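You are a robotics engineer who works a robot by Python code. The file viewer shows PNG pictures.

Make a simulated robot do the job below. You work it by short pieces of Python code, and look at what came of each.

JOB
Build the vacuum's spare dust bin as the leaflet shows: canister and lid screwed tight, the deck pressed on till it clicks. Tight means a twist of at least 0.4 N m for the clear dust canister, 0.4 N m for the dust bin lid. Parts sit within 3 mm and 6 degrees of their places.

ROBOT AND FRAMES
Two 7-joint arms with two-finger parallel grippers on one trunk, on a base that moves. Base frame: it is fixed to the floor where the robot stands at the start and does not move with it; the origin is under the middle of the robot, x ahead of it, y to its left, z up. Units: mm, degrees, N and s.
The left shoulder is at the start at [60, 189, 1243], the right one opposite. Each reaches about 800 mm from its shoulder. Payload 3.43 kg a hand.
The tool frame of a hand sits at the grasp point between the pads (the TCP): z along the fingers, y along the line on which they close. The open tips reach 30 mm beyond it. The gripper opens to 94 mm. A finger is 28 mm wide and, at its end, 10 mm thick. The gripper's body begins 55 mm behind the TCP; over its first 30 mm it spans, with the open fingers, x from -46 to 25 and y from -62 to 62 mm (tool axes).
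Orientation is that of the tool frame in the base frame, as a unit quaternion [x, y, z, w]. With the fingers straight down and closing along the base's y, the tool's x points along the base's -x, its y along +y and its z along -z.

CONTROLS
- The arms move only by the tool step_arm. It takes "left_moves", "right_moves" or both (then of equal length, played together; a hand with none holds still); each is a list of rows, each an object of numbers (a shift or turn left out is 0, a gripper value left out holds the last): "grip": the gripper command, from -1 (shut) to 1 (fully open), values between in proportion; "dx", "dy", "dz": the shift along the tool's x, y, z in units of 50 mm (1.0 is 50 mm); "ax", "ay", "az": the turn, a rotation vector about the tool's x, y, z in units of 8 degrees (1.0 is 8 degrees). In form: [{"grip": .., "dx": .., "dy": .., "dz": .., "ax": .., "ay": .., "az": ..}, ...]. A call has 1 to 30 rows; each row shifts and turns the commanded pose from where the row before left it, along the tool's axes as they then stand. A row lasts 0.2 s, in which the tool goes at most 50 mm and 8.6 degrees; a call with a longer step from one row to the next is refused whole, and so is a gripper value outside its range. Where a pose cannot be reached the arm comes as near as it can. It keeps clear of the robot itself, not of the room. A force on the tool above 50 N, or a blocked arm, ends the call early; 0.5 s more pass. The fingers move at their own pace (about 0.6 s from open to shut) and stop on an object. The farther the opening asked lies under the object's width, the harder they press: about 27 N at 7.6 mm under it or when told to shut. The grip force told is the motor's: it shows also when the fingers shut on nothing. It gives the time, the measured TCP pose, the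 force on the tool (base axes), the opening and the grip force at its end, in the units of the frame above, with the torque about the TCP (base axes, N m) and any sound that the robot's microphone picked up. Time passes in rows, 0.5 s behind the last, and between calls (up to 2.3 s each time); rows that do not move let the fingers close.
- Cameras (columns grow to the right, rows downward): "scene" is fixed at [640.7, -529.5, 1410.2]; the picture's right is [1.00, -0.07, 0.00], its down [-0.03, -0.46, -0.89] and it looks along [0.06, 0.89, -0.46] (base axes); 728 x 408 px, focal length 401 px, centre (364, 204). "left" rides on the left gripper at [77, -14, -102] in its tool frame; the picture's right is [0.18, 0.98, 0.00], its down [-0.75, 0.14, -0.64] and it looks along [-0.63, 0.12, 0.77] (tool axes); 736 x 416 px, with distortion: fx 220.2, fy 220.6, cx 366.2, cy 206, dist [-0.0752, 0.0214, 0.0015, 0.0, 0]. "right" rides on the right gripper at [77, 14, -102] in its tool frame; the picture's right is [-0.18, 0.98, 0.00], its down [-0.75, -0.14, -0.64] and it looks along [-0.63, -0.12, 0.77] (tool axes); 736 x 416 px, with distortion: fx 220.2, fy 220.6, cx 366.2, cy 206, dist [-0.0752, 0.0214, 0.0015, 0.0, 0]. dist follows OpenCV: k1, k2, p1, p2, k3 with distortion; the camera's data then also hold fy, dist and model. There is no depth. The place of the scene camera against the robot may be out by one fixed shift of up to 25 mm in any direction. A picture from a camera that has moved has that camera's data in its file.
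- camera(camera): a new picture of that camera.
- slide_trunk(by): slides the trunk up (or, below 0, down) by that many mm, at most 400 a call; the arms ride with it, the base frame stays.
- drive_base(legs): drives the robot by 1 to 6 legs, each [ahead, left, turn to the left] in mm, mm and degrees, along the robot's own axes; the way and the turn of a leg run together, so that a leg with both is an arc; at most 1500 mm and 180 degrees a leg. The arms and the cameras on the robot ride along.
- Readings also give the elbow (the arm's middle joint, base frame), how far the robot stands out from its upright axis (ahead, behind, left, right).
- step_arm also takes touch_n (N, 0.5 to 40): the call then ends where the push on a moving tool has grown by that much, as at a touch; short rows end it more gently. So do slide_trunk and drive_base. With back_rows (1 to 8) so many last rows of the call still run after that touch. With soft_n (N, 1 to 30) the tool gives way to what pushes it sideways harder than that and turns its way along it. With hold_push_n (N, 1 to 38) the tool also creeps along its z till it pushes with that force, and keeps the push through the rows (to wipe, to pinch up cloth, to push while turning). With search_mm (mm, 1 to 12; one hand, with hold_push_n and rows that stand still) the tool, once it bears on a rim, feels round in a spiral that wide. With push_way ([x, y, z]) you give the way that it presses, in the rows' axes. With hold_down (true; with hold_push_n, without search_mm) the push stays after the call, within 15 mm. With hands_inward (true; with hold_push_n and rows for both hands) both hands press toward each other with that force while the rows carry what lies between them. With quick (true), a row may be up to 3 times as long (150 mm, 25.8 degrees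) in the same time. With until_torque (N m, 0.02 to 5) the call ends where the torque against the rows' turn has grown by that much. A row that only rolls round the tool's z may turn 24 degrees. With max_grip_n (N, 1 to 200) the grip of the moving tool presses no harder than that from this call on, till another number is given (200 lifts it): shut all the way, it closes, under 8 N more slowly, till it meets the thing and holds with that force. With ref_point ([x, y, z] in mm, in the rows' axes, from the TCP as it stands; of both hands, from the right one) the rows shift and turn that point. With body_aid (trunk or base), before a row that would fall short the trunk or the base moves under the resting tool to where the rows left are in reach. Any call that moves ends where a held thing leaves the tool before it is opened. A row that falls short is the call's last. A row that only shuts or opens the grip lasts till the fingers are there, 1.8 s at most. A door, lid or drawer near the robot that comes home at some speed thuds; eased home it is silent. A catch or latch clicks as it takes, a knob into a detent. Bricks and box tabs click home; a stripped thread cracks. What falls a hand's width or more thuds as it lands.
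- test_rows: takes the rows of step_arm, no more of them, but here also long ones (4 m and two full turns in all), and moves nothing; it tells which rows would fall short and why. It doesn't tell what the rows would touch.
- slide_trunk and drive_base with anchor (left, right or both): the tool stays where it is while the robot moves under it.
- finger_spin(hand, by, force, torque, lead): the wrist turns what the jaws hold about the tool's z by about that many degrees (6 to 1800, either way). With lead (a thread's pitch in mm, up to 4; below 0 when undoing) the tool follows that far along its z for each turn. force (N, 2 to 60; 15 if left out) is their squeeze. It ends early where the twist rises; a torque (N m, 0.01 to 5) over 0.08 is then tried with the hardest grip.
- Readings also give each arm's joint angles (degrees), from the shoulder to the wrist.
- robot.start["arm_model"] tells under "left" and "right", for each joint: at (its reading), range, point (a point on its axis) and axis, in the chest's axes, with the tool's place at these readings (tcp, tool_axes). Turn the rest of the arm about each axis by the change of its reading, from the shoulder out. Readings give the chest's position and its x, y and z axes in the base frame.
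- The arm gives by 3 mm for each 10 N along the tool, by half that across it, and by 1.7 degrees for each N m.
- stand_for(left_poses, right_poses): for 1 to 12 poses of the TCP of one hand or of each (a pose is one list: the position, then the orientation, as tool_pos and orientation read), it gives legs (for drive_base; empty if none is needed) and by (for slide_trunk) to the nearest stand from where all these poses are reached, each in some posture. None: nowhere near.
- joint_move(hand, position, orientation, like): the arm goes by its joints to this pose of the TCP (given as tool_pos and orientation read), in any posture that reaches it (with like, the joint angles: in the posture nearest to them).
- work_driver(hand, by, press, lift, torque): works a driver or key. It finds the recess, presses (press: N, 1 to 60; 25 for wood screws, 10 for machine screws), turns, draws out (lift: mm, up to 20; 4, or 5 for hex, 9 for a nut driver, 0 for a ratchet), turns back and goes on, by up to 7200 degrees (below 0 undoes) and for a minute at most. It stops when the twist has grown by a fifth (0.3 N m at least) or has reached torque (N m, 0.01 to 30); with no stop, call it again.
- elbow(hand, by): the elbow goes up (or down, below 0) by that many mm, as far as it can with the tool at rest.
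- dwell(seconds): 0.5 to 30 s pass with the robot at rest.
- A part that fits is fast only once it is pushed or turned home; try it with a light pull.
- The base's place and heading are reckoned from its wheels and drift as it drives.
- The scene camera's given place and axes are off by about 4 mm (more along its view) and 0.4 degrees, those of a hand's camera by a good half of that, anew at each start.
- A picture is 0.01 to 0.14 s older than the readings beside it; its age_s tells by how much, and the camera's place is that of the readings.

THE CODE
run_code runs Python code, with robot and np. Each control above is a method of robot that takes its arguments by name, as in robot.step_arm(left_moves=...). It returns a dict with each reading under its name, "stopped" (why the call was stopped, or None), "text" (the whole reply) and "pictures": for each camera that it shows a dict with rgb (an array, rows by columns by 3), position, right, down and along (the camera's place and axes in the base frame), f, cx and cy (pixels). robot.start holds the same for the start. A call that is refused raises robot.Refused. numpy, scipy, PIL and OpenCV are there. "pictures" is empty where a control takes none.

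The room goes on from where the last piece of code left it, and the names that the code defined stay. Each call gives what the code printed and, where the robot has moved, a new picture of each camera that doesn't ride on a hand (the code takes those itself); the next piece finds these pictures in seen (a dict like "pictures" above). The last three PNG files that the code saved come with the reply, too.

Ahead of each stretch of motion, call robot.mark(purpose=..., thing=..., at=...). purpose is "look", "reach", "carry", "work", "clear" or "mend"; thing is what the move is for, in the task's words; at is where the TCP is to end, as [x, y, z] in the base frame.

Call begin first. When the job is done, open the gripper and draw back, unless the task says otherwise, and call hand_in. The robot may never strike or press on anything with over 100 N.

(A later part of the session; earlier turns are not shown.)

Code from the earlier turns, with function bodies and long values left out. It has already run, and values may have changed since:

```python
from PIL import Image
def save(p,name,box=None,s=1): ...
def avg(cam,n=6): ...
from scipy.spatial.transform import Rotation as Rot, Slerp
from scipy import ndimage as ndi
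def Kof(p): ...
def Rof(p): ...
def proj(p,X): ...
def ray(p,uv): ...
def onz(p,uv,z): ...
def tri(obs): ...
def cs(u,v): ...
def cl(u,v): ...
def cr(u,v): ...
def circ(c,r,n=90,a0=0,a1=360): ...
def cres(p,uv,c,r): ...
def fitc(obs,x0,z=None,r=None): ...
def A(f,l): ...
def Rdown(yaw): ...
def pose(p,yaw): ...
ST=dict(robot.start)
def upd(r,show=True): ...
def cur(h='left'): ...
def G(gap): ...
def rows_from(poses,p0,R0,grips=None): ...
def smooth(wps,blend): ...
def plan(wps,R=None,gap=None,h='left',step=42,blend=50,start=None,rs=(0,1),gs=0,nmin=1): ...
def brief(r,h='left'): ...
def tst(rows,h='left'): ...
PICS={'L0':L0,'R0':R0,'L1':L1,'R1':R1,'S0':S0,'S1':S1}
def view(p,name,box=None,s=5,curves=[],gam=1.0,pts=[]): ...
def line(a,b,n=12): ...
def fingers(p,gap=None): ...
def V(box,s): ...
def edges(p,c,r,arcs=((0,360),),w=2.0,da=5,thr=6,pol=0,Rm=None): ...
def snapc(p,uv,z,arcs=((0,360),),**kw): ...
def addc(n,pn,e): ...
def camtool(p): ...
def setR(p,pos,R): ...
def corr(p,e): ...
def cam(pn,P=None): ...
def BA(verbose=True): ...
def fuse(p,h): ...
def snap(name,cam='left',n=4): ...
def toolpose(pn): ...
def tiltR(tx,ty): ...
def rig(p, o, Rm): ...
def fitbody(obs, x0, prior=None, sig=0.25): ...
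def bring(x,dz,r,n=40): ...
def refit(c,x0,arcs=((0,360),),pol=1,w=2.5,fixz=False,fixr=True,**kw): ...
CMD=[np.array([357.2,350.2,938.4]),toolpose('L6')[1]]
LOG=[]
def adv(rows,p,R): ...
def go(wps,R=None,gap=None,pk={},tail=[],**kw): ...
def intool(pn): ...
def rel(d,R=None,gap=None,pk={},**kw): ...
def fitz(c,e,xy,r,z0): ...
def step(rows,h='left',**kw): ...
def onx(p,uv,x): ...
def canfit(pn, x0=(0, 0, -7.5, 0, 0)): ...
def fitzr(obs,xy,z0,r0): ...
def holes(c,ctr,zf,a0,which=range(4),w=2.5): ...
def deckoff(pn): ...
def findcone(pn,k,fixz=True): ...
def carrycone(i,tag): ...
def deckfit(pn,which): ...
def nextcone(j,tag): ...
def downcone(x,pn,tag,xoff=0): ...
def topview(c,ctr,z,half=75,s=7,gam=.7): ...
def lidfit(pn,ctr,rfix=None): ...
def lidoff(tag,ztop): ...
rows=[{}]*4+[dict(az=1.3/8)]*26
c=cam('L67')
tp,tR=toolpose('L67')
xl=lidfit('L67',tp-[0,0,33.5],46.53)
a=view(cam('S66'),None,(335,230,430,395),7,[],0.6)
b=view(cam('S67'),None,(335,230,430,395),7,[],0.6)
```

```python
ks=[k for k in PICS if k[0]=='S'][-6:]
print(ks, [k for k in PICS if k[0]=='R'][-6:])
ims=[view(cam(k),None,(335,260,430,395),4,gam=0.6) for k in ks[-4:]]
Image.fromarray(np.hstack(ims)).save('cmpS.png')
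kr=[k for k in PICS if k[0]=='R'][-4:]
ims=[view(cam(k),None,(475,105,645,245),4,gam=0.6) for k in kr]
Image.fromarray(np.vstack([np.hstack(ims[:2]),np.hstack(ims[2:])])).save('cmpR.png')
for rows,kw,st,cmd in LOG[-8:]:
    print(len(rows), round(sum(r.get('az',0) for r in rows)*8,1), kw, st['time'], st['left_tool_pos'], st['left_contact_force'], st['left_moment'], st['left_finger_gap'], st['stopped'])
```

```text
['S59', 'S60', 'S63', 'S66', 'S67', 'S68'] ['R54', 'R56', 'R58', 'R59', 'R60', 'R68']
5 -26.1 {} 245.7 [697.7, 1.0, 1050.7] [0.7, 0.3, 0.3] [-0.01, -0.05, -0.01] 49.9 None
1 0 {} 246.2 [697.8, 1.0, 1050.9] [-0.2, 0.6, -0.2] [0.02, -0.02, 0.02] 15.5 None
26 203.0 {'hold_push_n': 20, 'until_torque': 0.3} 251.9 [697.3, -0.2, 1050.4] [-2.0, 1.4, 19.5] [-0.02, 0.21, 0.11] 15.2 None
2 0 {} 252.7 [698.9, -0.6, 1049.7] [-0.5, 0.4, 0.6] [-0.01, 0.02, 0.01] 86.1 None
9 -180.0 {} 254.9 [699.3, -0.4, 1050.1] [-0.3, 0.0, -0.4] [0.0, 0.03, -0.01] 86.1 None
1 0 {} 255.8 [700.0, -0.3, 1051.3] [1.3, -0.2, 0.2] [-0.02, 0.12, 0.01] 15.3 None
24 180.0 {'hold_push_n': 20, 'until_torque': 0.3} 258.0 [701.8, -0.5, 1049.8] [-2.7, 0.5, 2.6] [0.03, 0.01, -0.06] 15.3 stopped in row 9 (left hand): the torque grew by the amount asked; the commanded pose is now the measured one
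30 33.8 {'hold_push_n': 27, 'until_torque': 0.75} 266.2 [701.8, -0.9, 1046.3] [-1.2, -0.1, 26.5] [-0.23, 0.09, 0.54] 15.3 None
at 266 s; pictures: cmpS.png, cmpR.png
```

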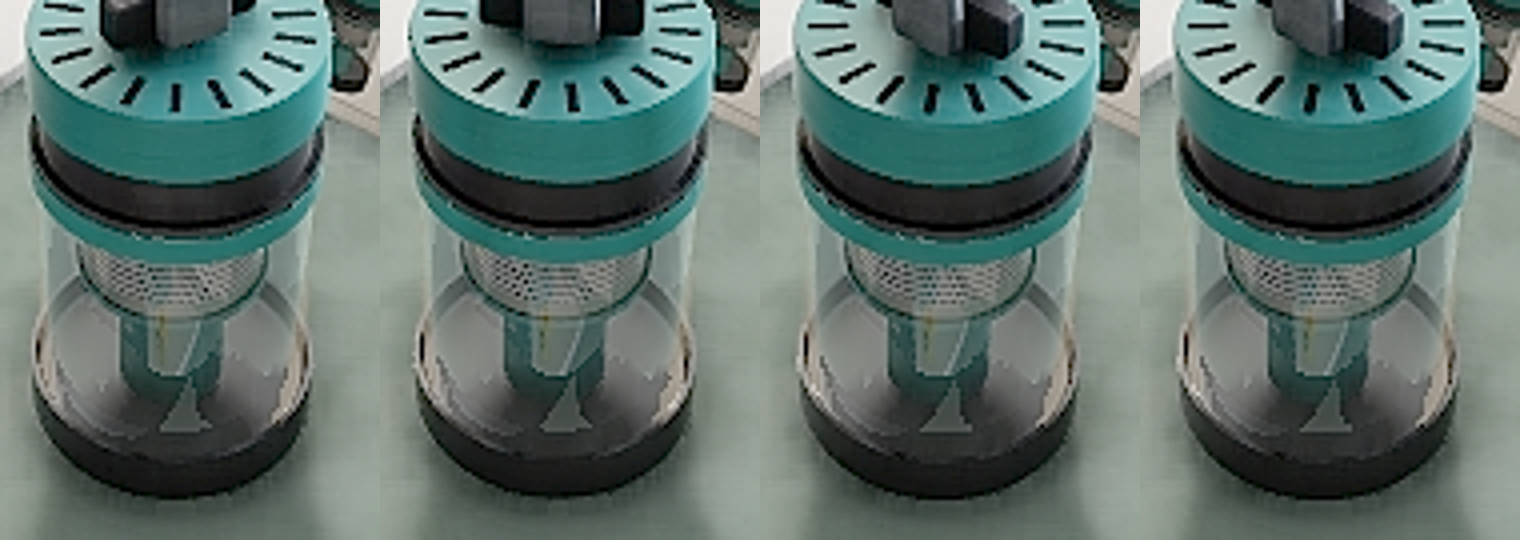

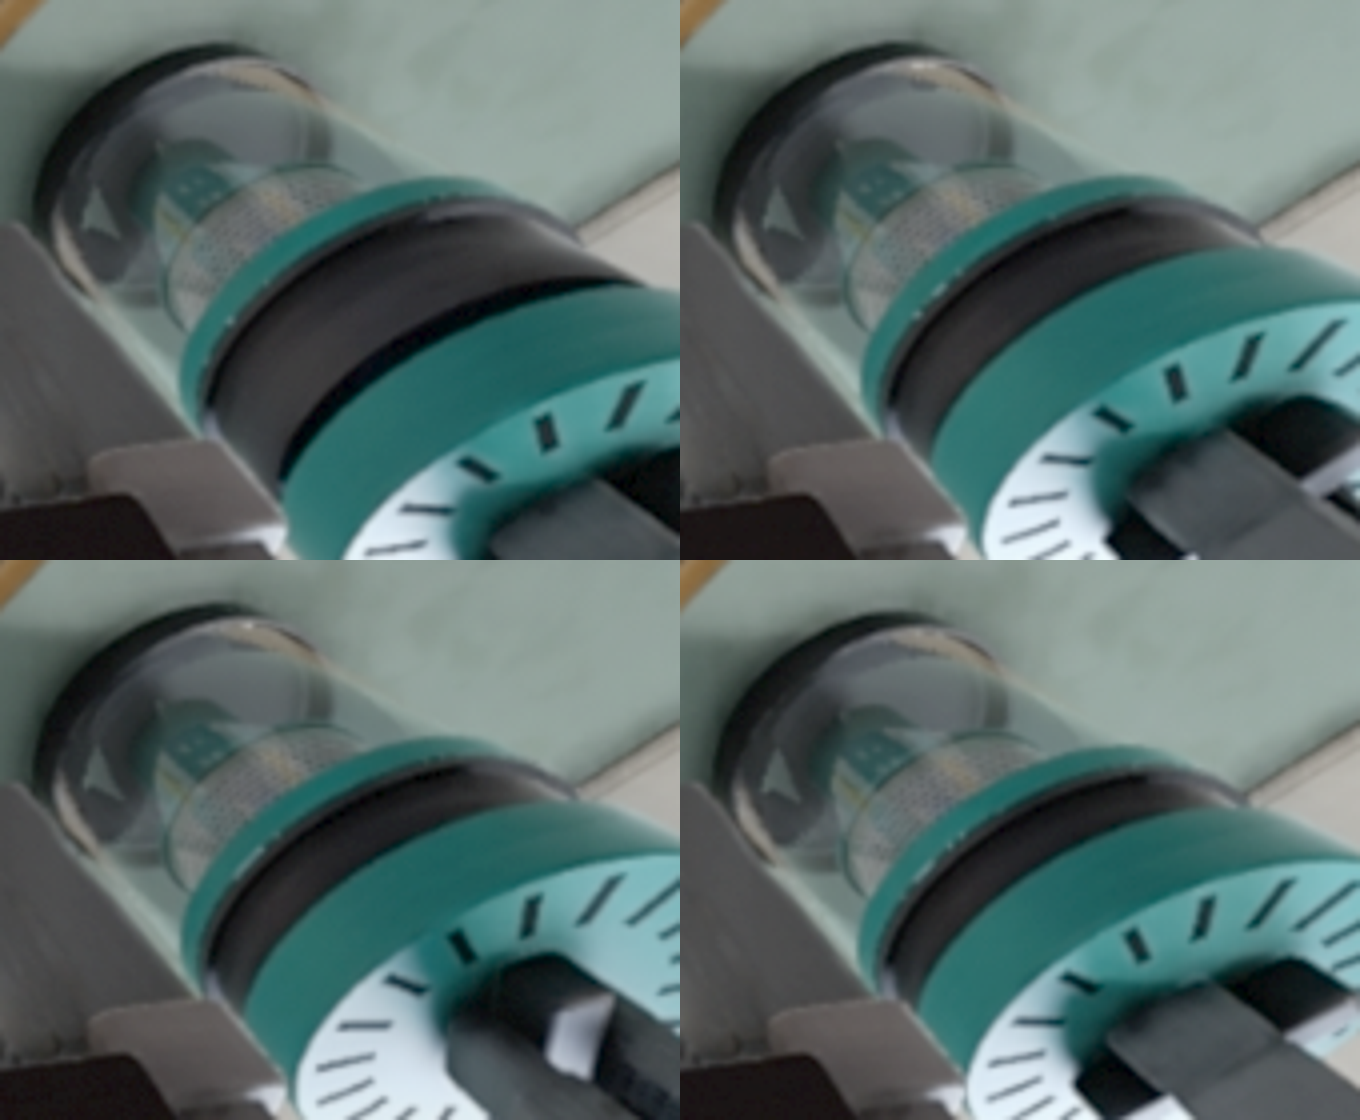

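```python
robot.mark(purpose='work',thing='dust bin lid',at=[701.8,-0.9,1046])
r=step([{}]*2+[dict(az=1.4/8)]*11, hold_push_n=35, until_torque=0.2)
print(r['text'])
```

```text
t 269.5 pos [ 704.1    0.4 1046.6] yaw -50.42 lean(xy) 0.42 -0.45 F [-2.6, -1.5, 3.8] M [0.06, 0.07, 0.05] gap 15.2 gf 26.6 q [-6.3, 26.7, 29.5, 85.5, 0.7, 37.8, -44.7] chest [227.4, -143.4, 1241.4] STOP stopped in row 8 (left hand): the torque grew by the amount asked; the commanded pose is now the measured one
   >> left joints allow a turn about the tool's z of: [120.0, -210.0]
   >> stopped in row 8 (left hand): the torque grew by the amount asked; the commanded pose is now the measured one
   CMD est [ 700.83   -0.3  1046.24]
time: 269.5
left_tool_pos: [704.1, 0.4, 1046.6]
left_orientation: [0.426, 0.905, -0.002, 0.005]
left_contact_force: [-2.6, -1.5, 3.8]
left_moment: [0.06, 0.07, 0.05]
left_finger_gap: 15.2
left_grasp_force: 26.6
left_joint angles: [-6.3, 26.7, 29.5, 85.5, 0.7, 37.8, -44.7]
left_elbow: [505.5, 23.8, 1444.2]
right_tool_pos: [554.8, -262.7, 1097.4]
right_orientation: [-0.001, 1.0, -0.001, -0.001]
right_contact_force: [-0.1, 1.0, 0.4]
right_moment: [0.02, 0.02, -0.02]
right_finger_gap: 93.8
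right_grasp_force: 0.1
right_joint angles: [-14.3, 12.9, 8.9, 132.2, -0.1, 26.1, 14.4]
right_elbow: [410.5, -297.6, 1529.6]
left joints allow a turn about the tool's z of: [120.0, -210.0]
trunk travel left (down, up): [-815.0, 175.0]
robot x, y, heading: [225.7, -138.4, 0.1]
stands out: [531.0, 246.0, 267.0, 268.0]
chest position: [227.4, -143.4, 1241.4]
chest axes: [[1.0, 0.0011, -0.0014], [-0.0011, 1.0, -0.0001], [0.0014, 0.0001, 1.0]]
stopped in row 8 (left hand): the torque grew by the amount asked; the commanded pose is now the measured one
at 270 s; pictures: scene
```

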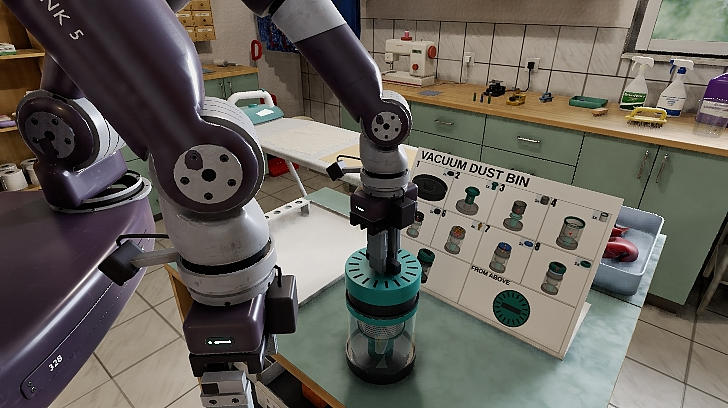

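```python
p,R=cur(); CMD[:]=[p.copy(),R]
def trow(d,**k):
    v=R.inv().apply(np.array(d,float))/50
    return dict(dx=float(v[0]),dy=float(v[1]),dz=float(v[2]),**k)
rows=[dict(grip=G(55)), trow([0,0,8]), trow([0,0,18]), trow([0,0,26],grip=1.0), trow([-8,5,26]), trow([-20,14,20]), trow([-26,20,12]), trow([-20,16,5]), trow([-9,8,1])]
end=adv(rows,p,R)[0]; print(end)
print(robot.test_rows(left_moves=rows)['text'])
```

```text
[ 621.1   63.4 1162.6]
every row is in reach
at 270 s; pictures: scene
```

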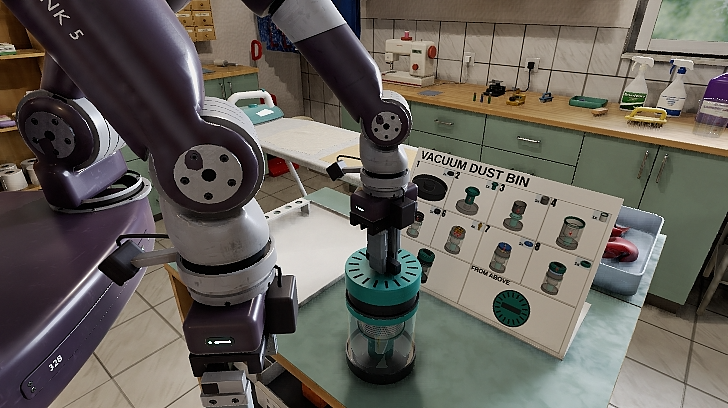

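```python
robot.mark(purpose='clear',thing='dust bin lid',at=[float(x) for x in end])
r=step(rows)
snap('L69'); snap('S69','scene'); snap('R69','right')
view(cam('S69'),'s69.png',(335,230,430,395),6,gam=0.8)
view(cam('R69'),'r69.png',(475,105,715,285),4,gam=0.8)
view(cam('L69'),'l69.png',(0,0,736,416),1.5)
```

```text
t 272.5 pos [ 621.5   63.  1161.4] yaw -50.31 lean(xy) 0.73 -0.60 F [-0.2, 0.4, 0.0] M [-0.01, -0.02, 0.01] gap 94.2 gf 0.1 q [3.2, 1.3, 27.2, 103.9, 0.9, 46.9, -54.2] chest [228.2, -142.5, 1241.8] STOP None
   >> left joints allow a turn about the tool's z of: [110.0, -220.0]
   meas-cmd [ 0.4 -0.4 -1.2] [-0.15 -0.31  0.1 ]
L69 fused [ 622.32   63.23 1161.4 ] diff [1.63 0.45 0.01]
R69 fused [ 555.47 -262.51 1098.86] diff [-1.07 -0.82  0.11]
at 273 s; pictures: scene, s69.png, r69.png, l69.png
```

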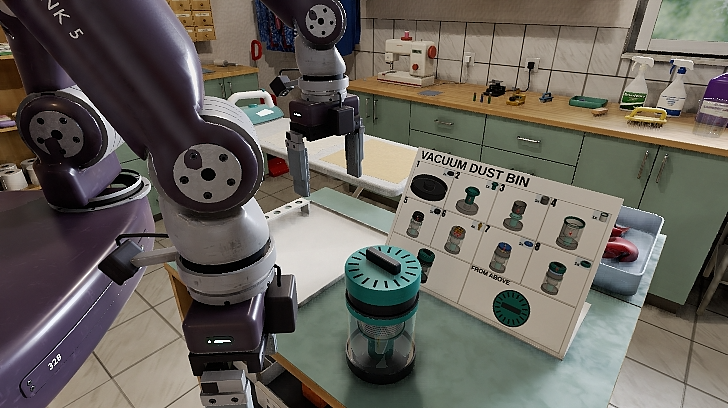

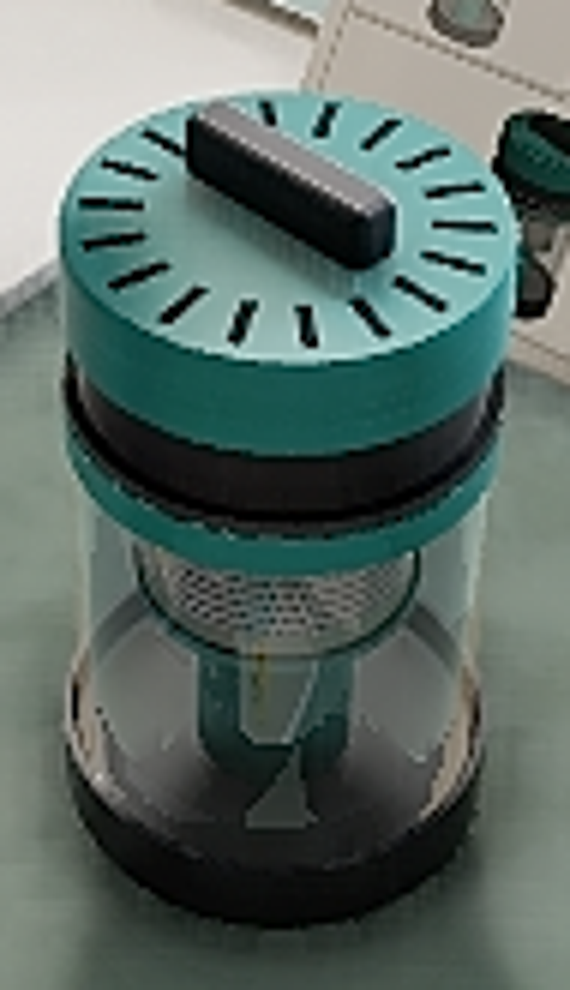

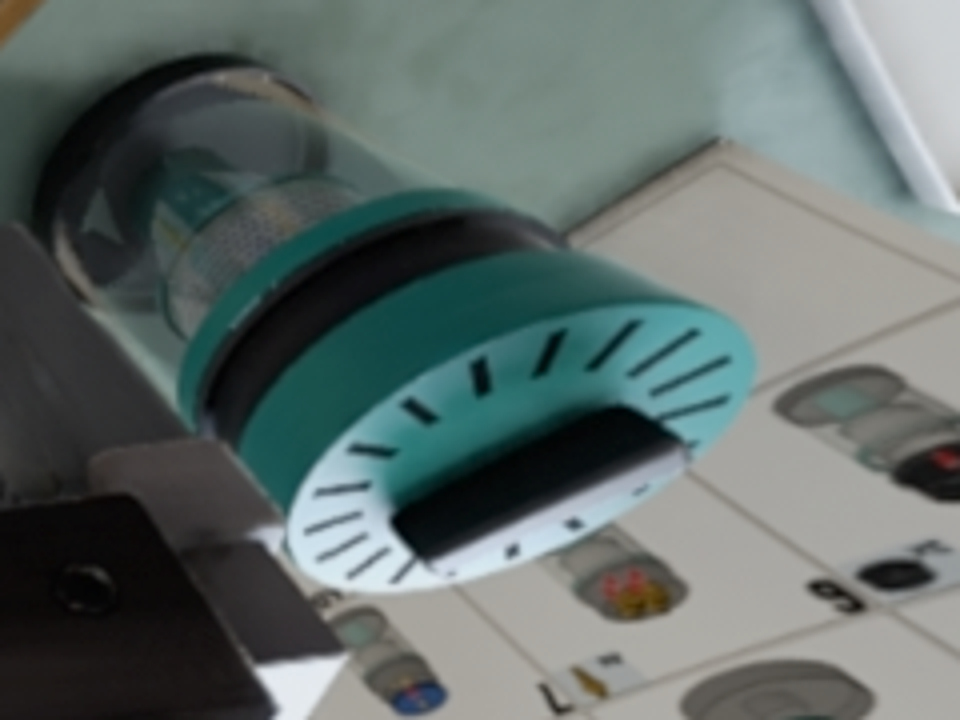

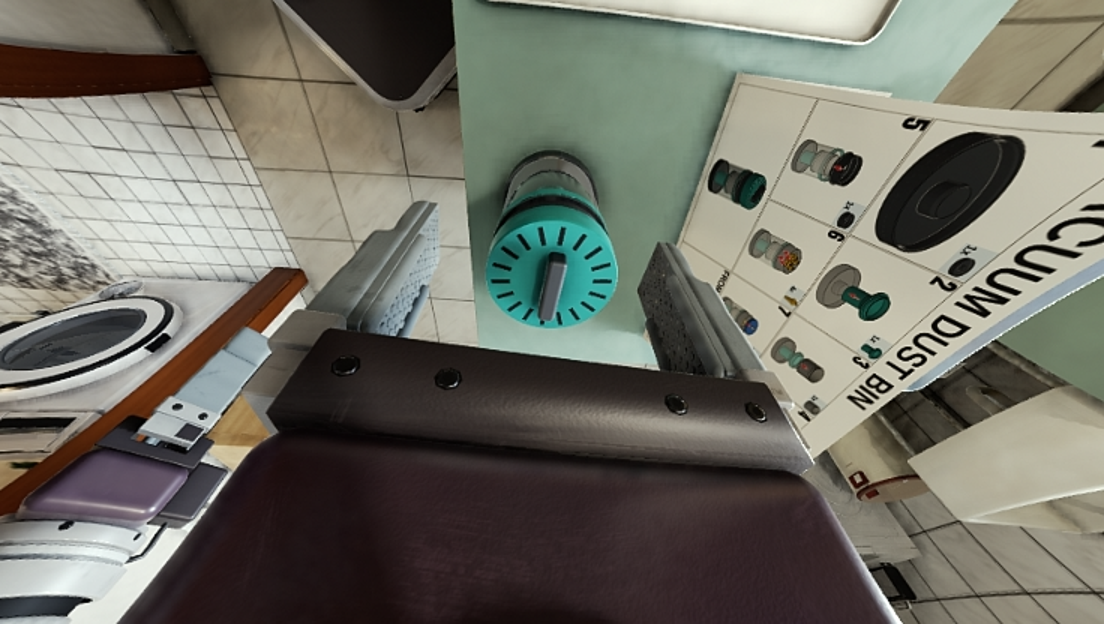

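```python
for k in ('S69','L69','R69'):
    try:
        print(k, lidfit(k,np.array([704.,0.,1014.6]),46.53))
    except Exception as e:
        print(k,'err',e)
view(cam('L69'),'leaf_final.png',(460,90,530,150),12,gam=0.6)
a=robot.start['pictures']['scene']['rgb']; b=cam('S69')['rgb'].astype(np.uint8)
Image.fromarray(np.vstack([a,b])).resize((1092,1224)).save('ba.png')
```

```text
S69 err OpenCV(4.12.0) /io/opencv/modules/core/src/matrix_transform.cpp:181: error: (-215:Assertion failed) _src.dims() <= 2 && esz <= 32 in function 'transpose'

L69 err OpenCV(4.12.0) /io/opencv/modules/core/src/matrix_transform.cpp:181: error: (-215:Assertion failed) _src.dims() <= 2 && esz <= 32 in function 'transpose'

R69 err OpenCV(4.12.0) /io/opencv/modules/core/src/matrix_transform.cpp:181: error: (-215:Assertion failed) _src.dims() <= 2 && esz <= 32 in function 'transpose'
at 273 s; pictures: leaf_final.png, ba.png
```

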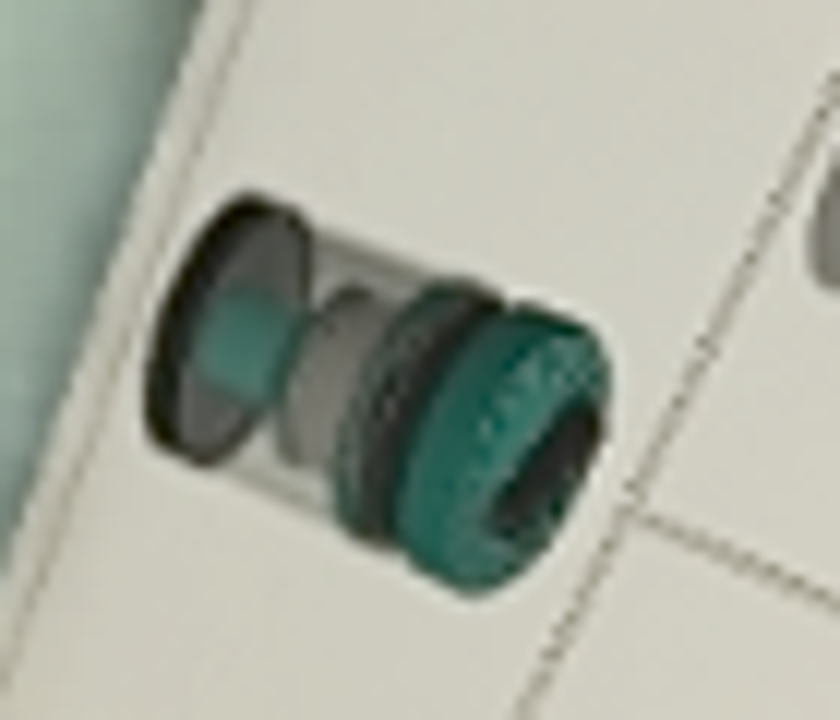

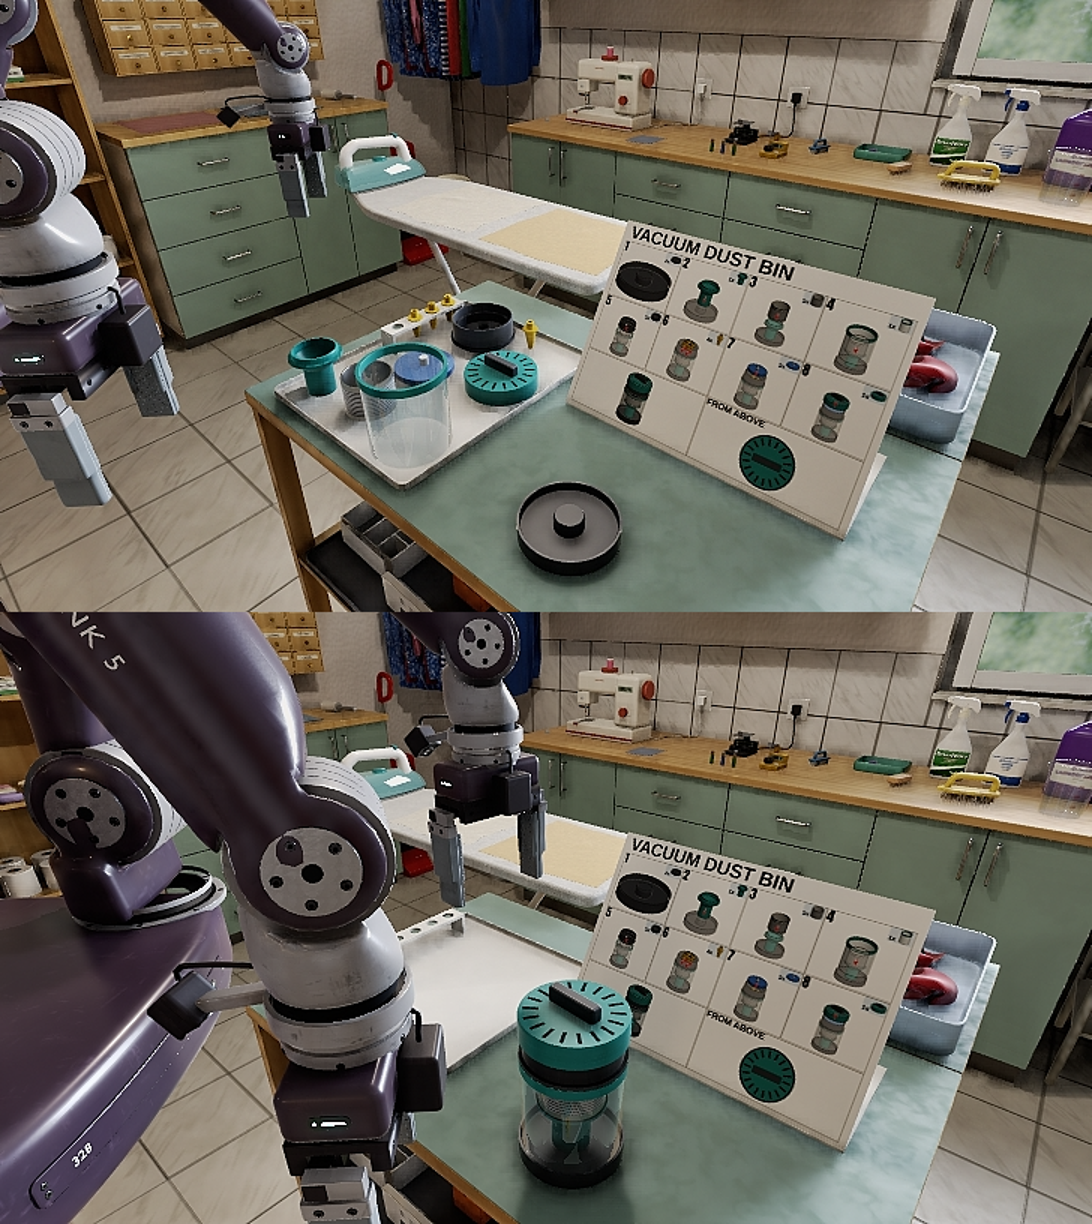

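```python
from scipy.optimize import least_squares
def slots(pn,ctr):
    c=cam(pn); img=c['rgb'].astype(float); g=img[...,1]
    dark=g<0.62*ndi.median_filter(g,9)
    lab,n=ndi.label(dark,np.ones((3,3))); pts=[]
    for i,sl in enumerate(ndi.find_objects(lab)):
        yy,xx=np.nonzero(lab[sl]==i+1)
        if not 6<len(yy)<200: continue
        P=onz(c,np.c_[xx+sl[1].start,yy+sl[0].start].astype(float),ctr[2]); rr=np.linalg.norm(P[:,:2]-ctr[:2],axis=1)
        if rr.min()>31 and rr.max()<60 and np.ptp(rr)>10: pts.append(proj(c,P.mean(0))[0])
    return c,np.array(pts)
ctr=np.array([704.,0.,1014.6])
for k in ('L69','S69','R69'):
    c,uv=slots(k,ctr)
    if len(uv)<6: print(k,'few',len(uv)); continue
    P=onz(c,uv,ctr[2]); ang=np.degrees(np.arctan2(P[:,1]-ctr[1],P[:,0]-ctr[0]))
    N=18; ph=np.degrees(np.angle(np.exp(1j*np.radians(ang*N)).mean()))/N; idx=np.round((ang-ph)/(360/N))
    def res(x):
        a=np.radians(x[5]+idx*360/N); Q=46.53*np.c_[np.cos(a),np.sin(a),0*a]
        return (proj(c,Rot.from_rotvec(np.radians([x[3],x[4],0])).apply(Q)+x[:3])-uv).ravel()
    s=least_squares(res,np.r_[ctr,0,0,ph],loss='soft_l1',f_scale=.4)
    print(k,len(uv),'centre',s.x[:3],'tilt',s.x[3:5],'rms',np.sqrt((s.fun**2).mean()))
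```

```text
L69 17 centre [ 702.6     0.6  1014.66] tilt [0.21 0.05] rms 0.16021883709656579
S69 16 centre [ 705.04   -6.45 1017.04] tilt [0.16 0.16] rms 0.1853494780443366
R69 12 centre [ 702.71   -0.56 1017.55] tilt [-0.09 -0.2 ] rms 0.7594383199444649
at 273 s; pictures: none, as the robot has not moved
```

Request:
hand_in()

```text
Handed in.
```

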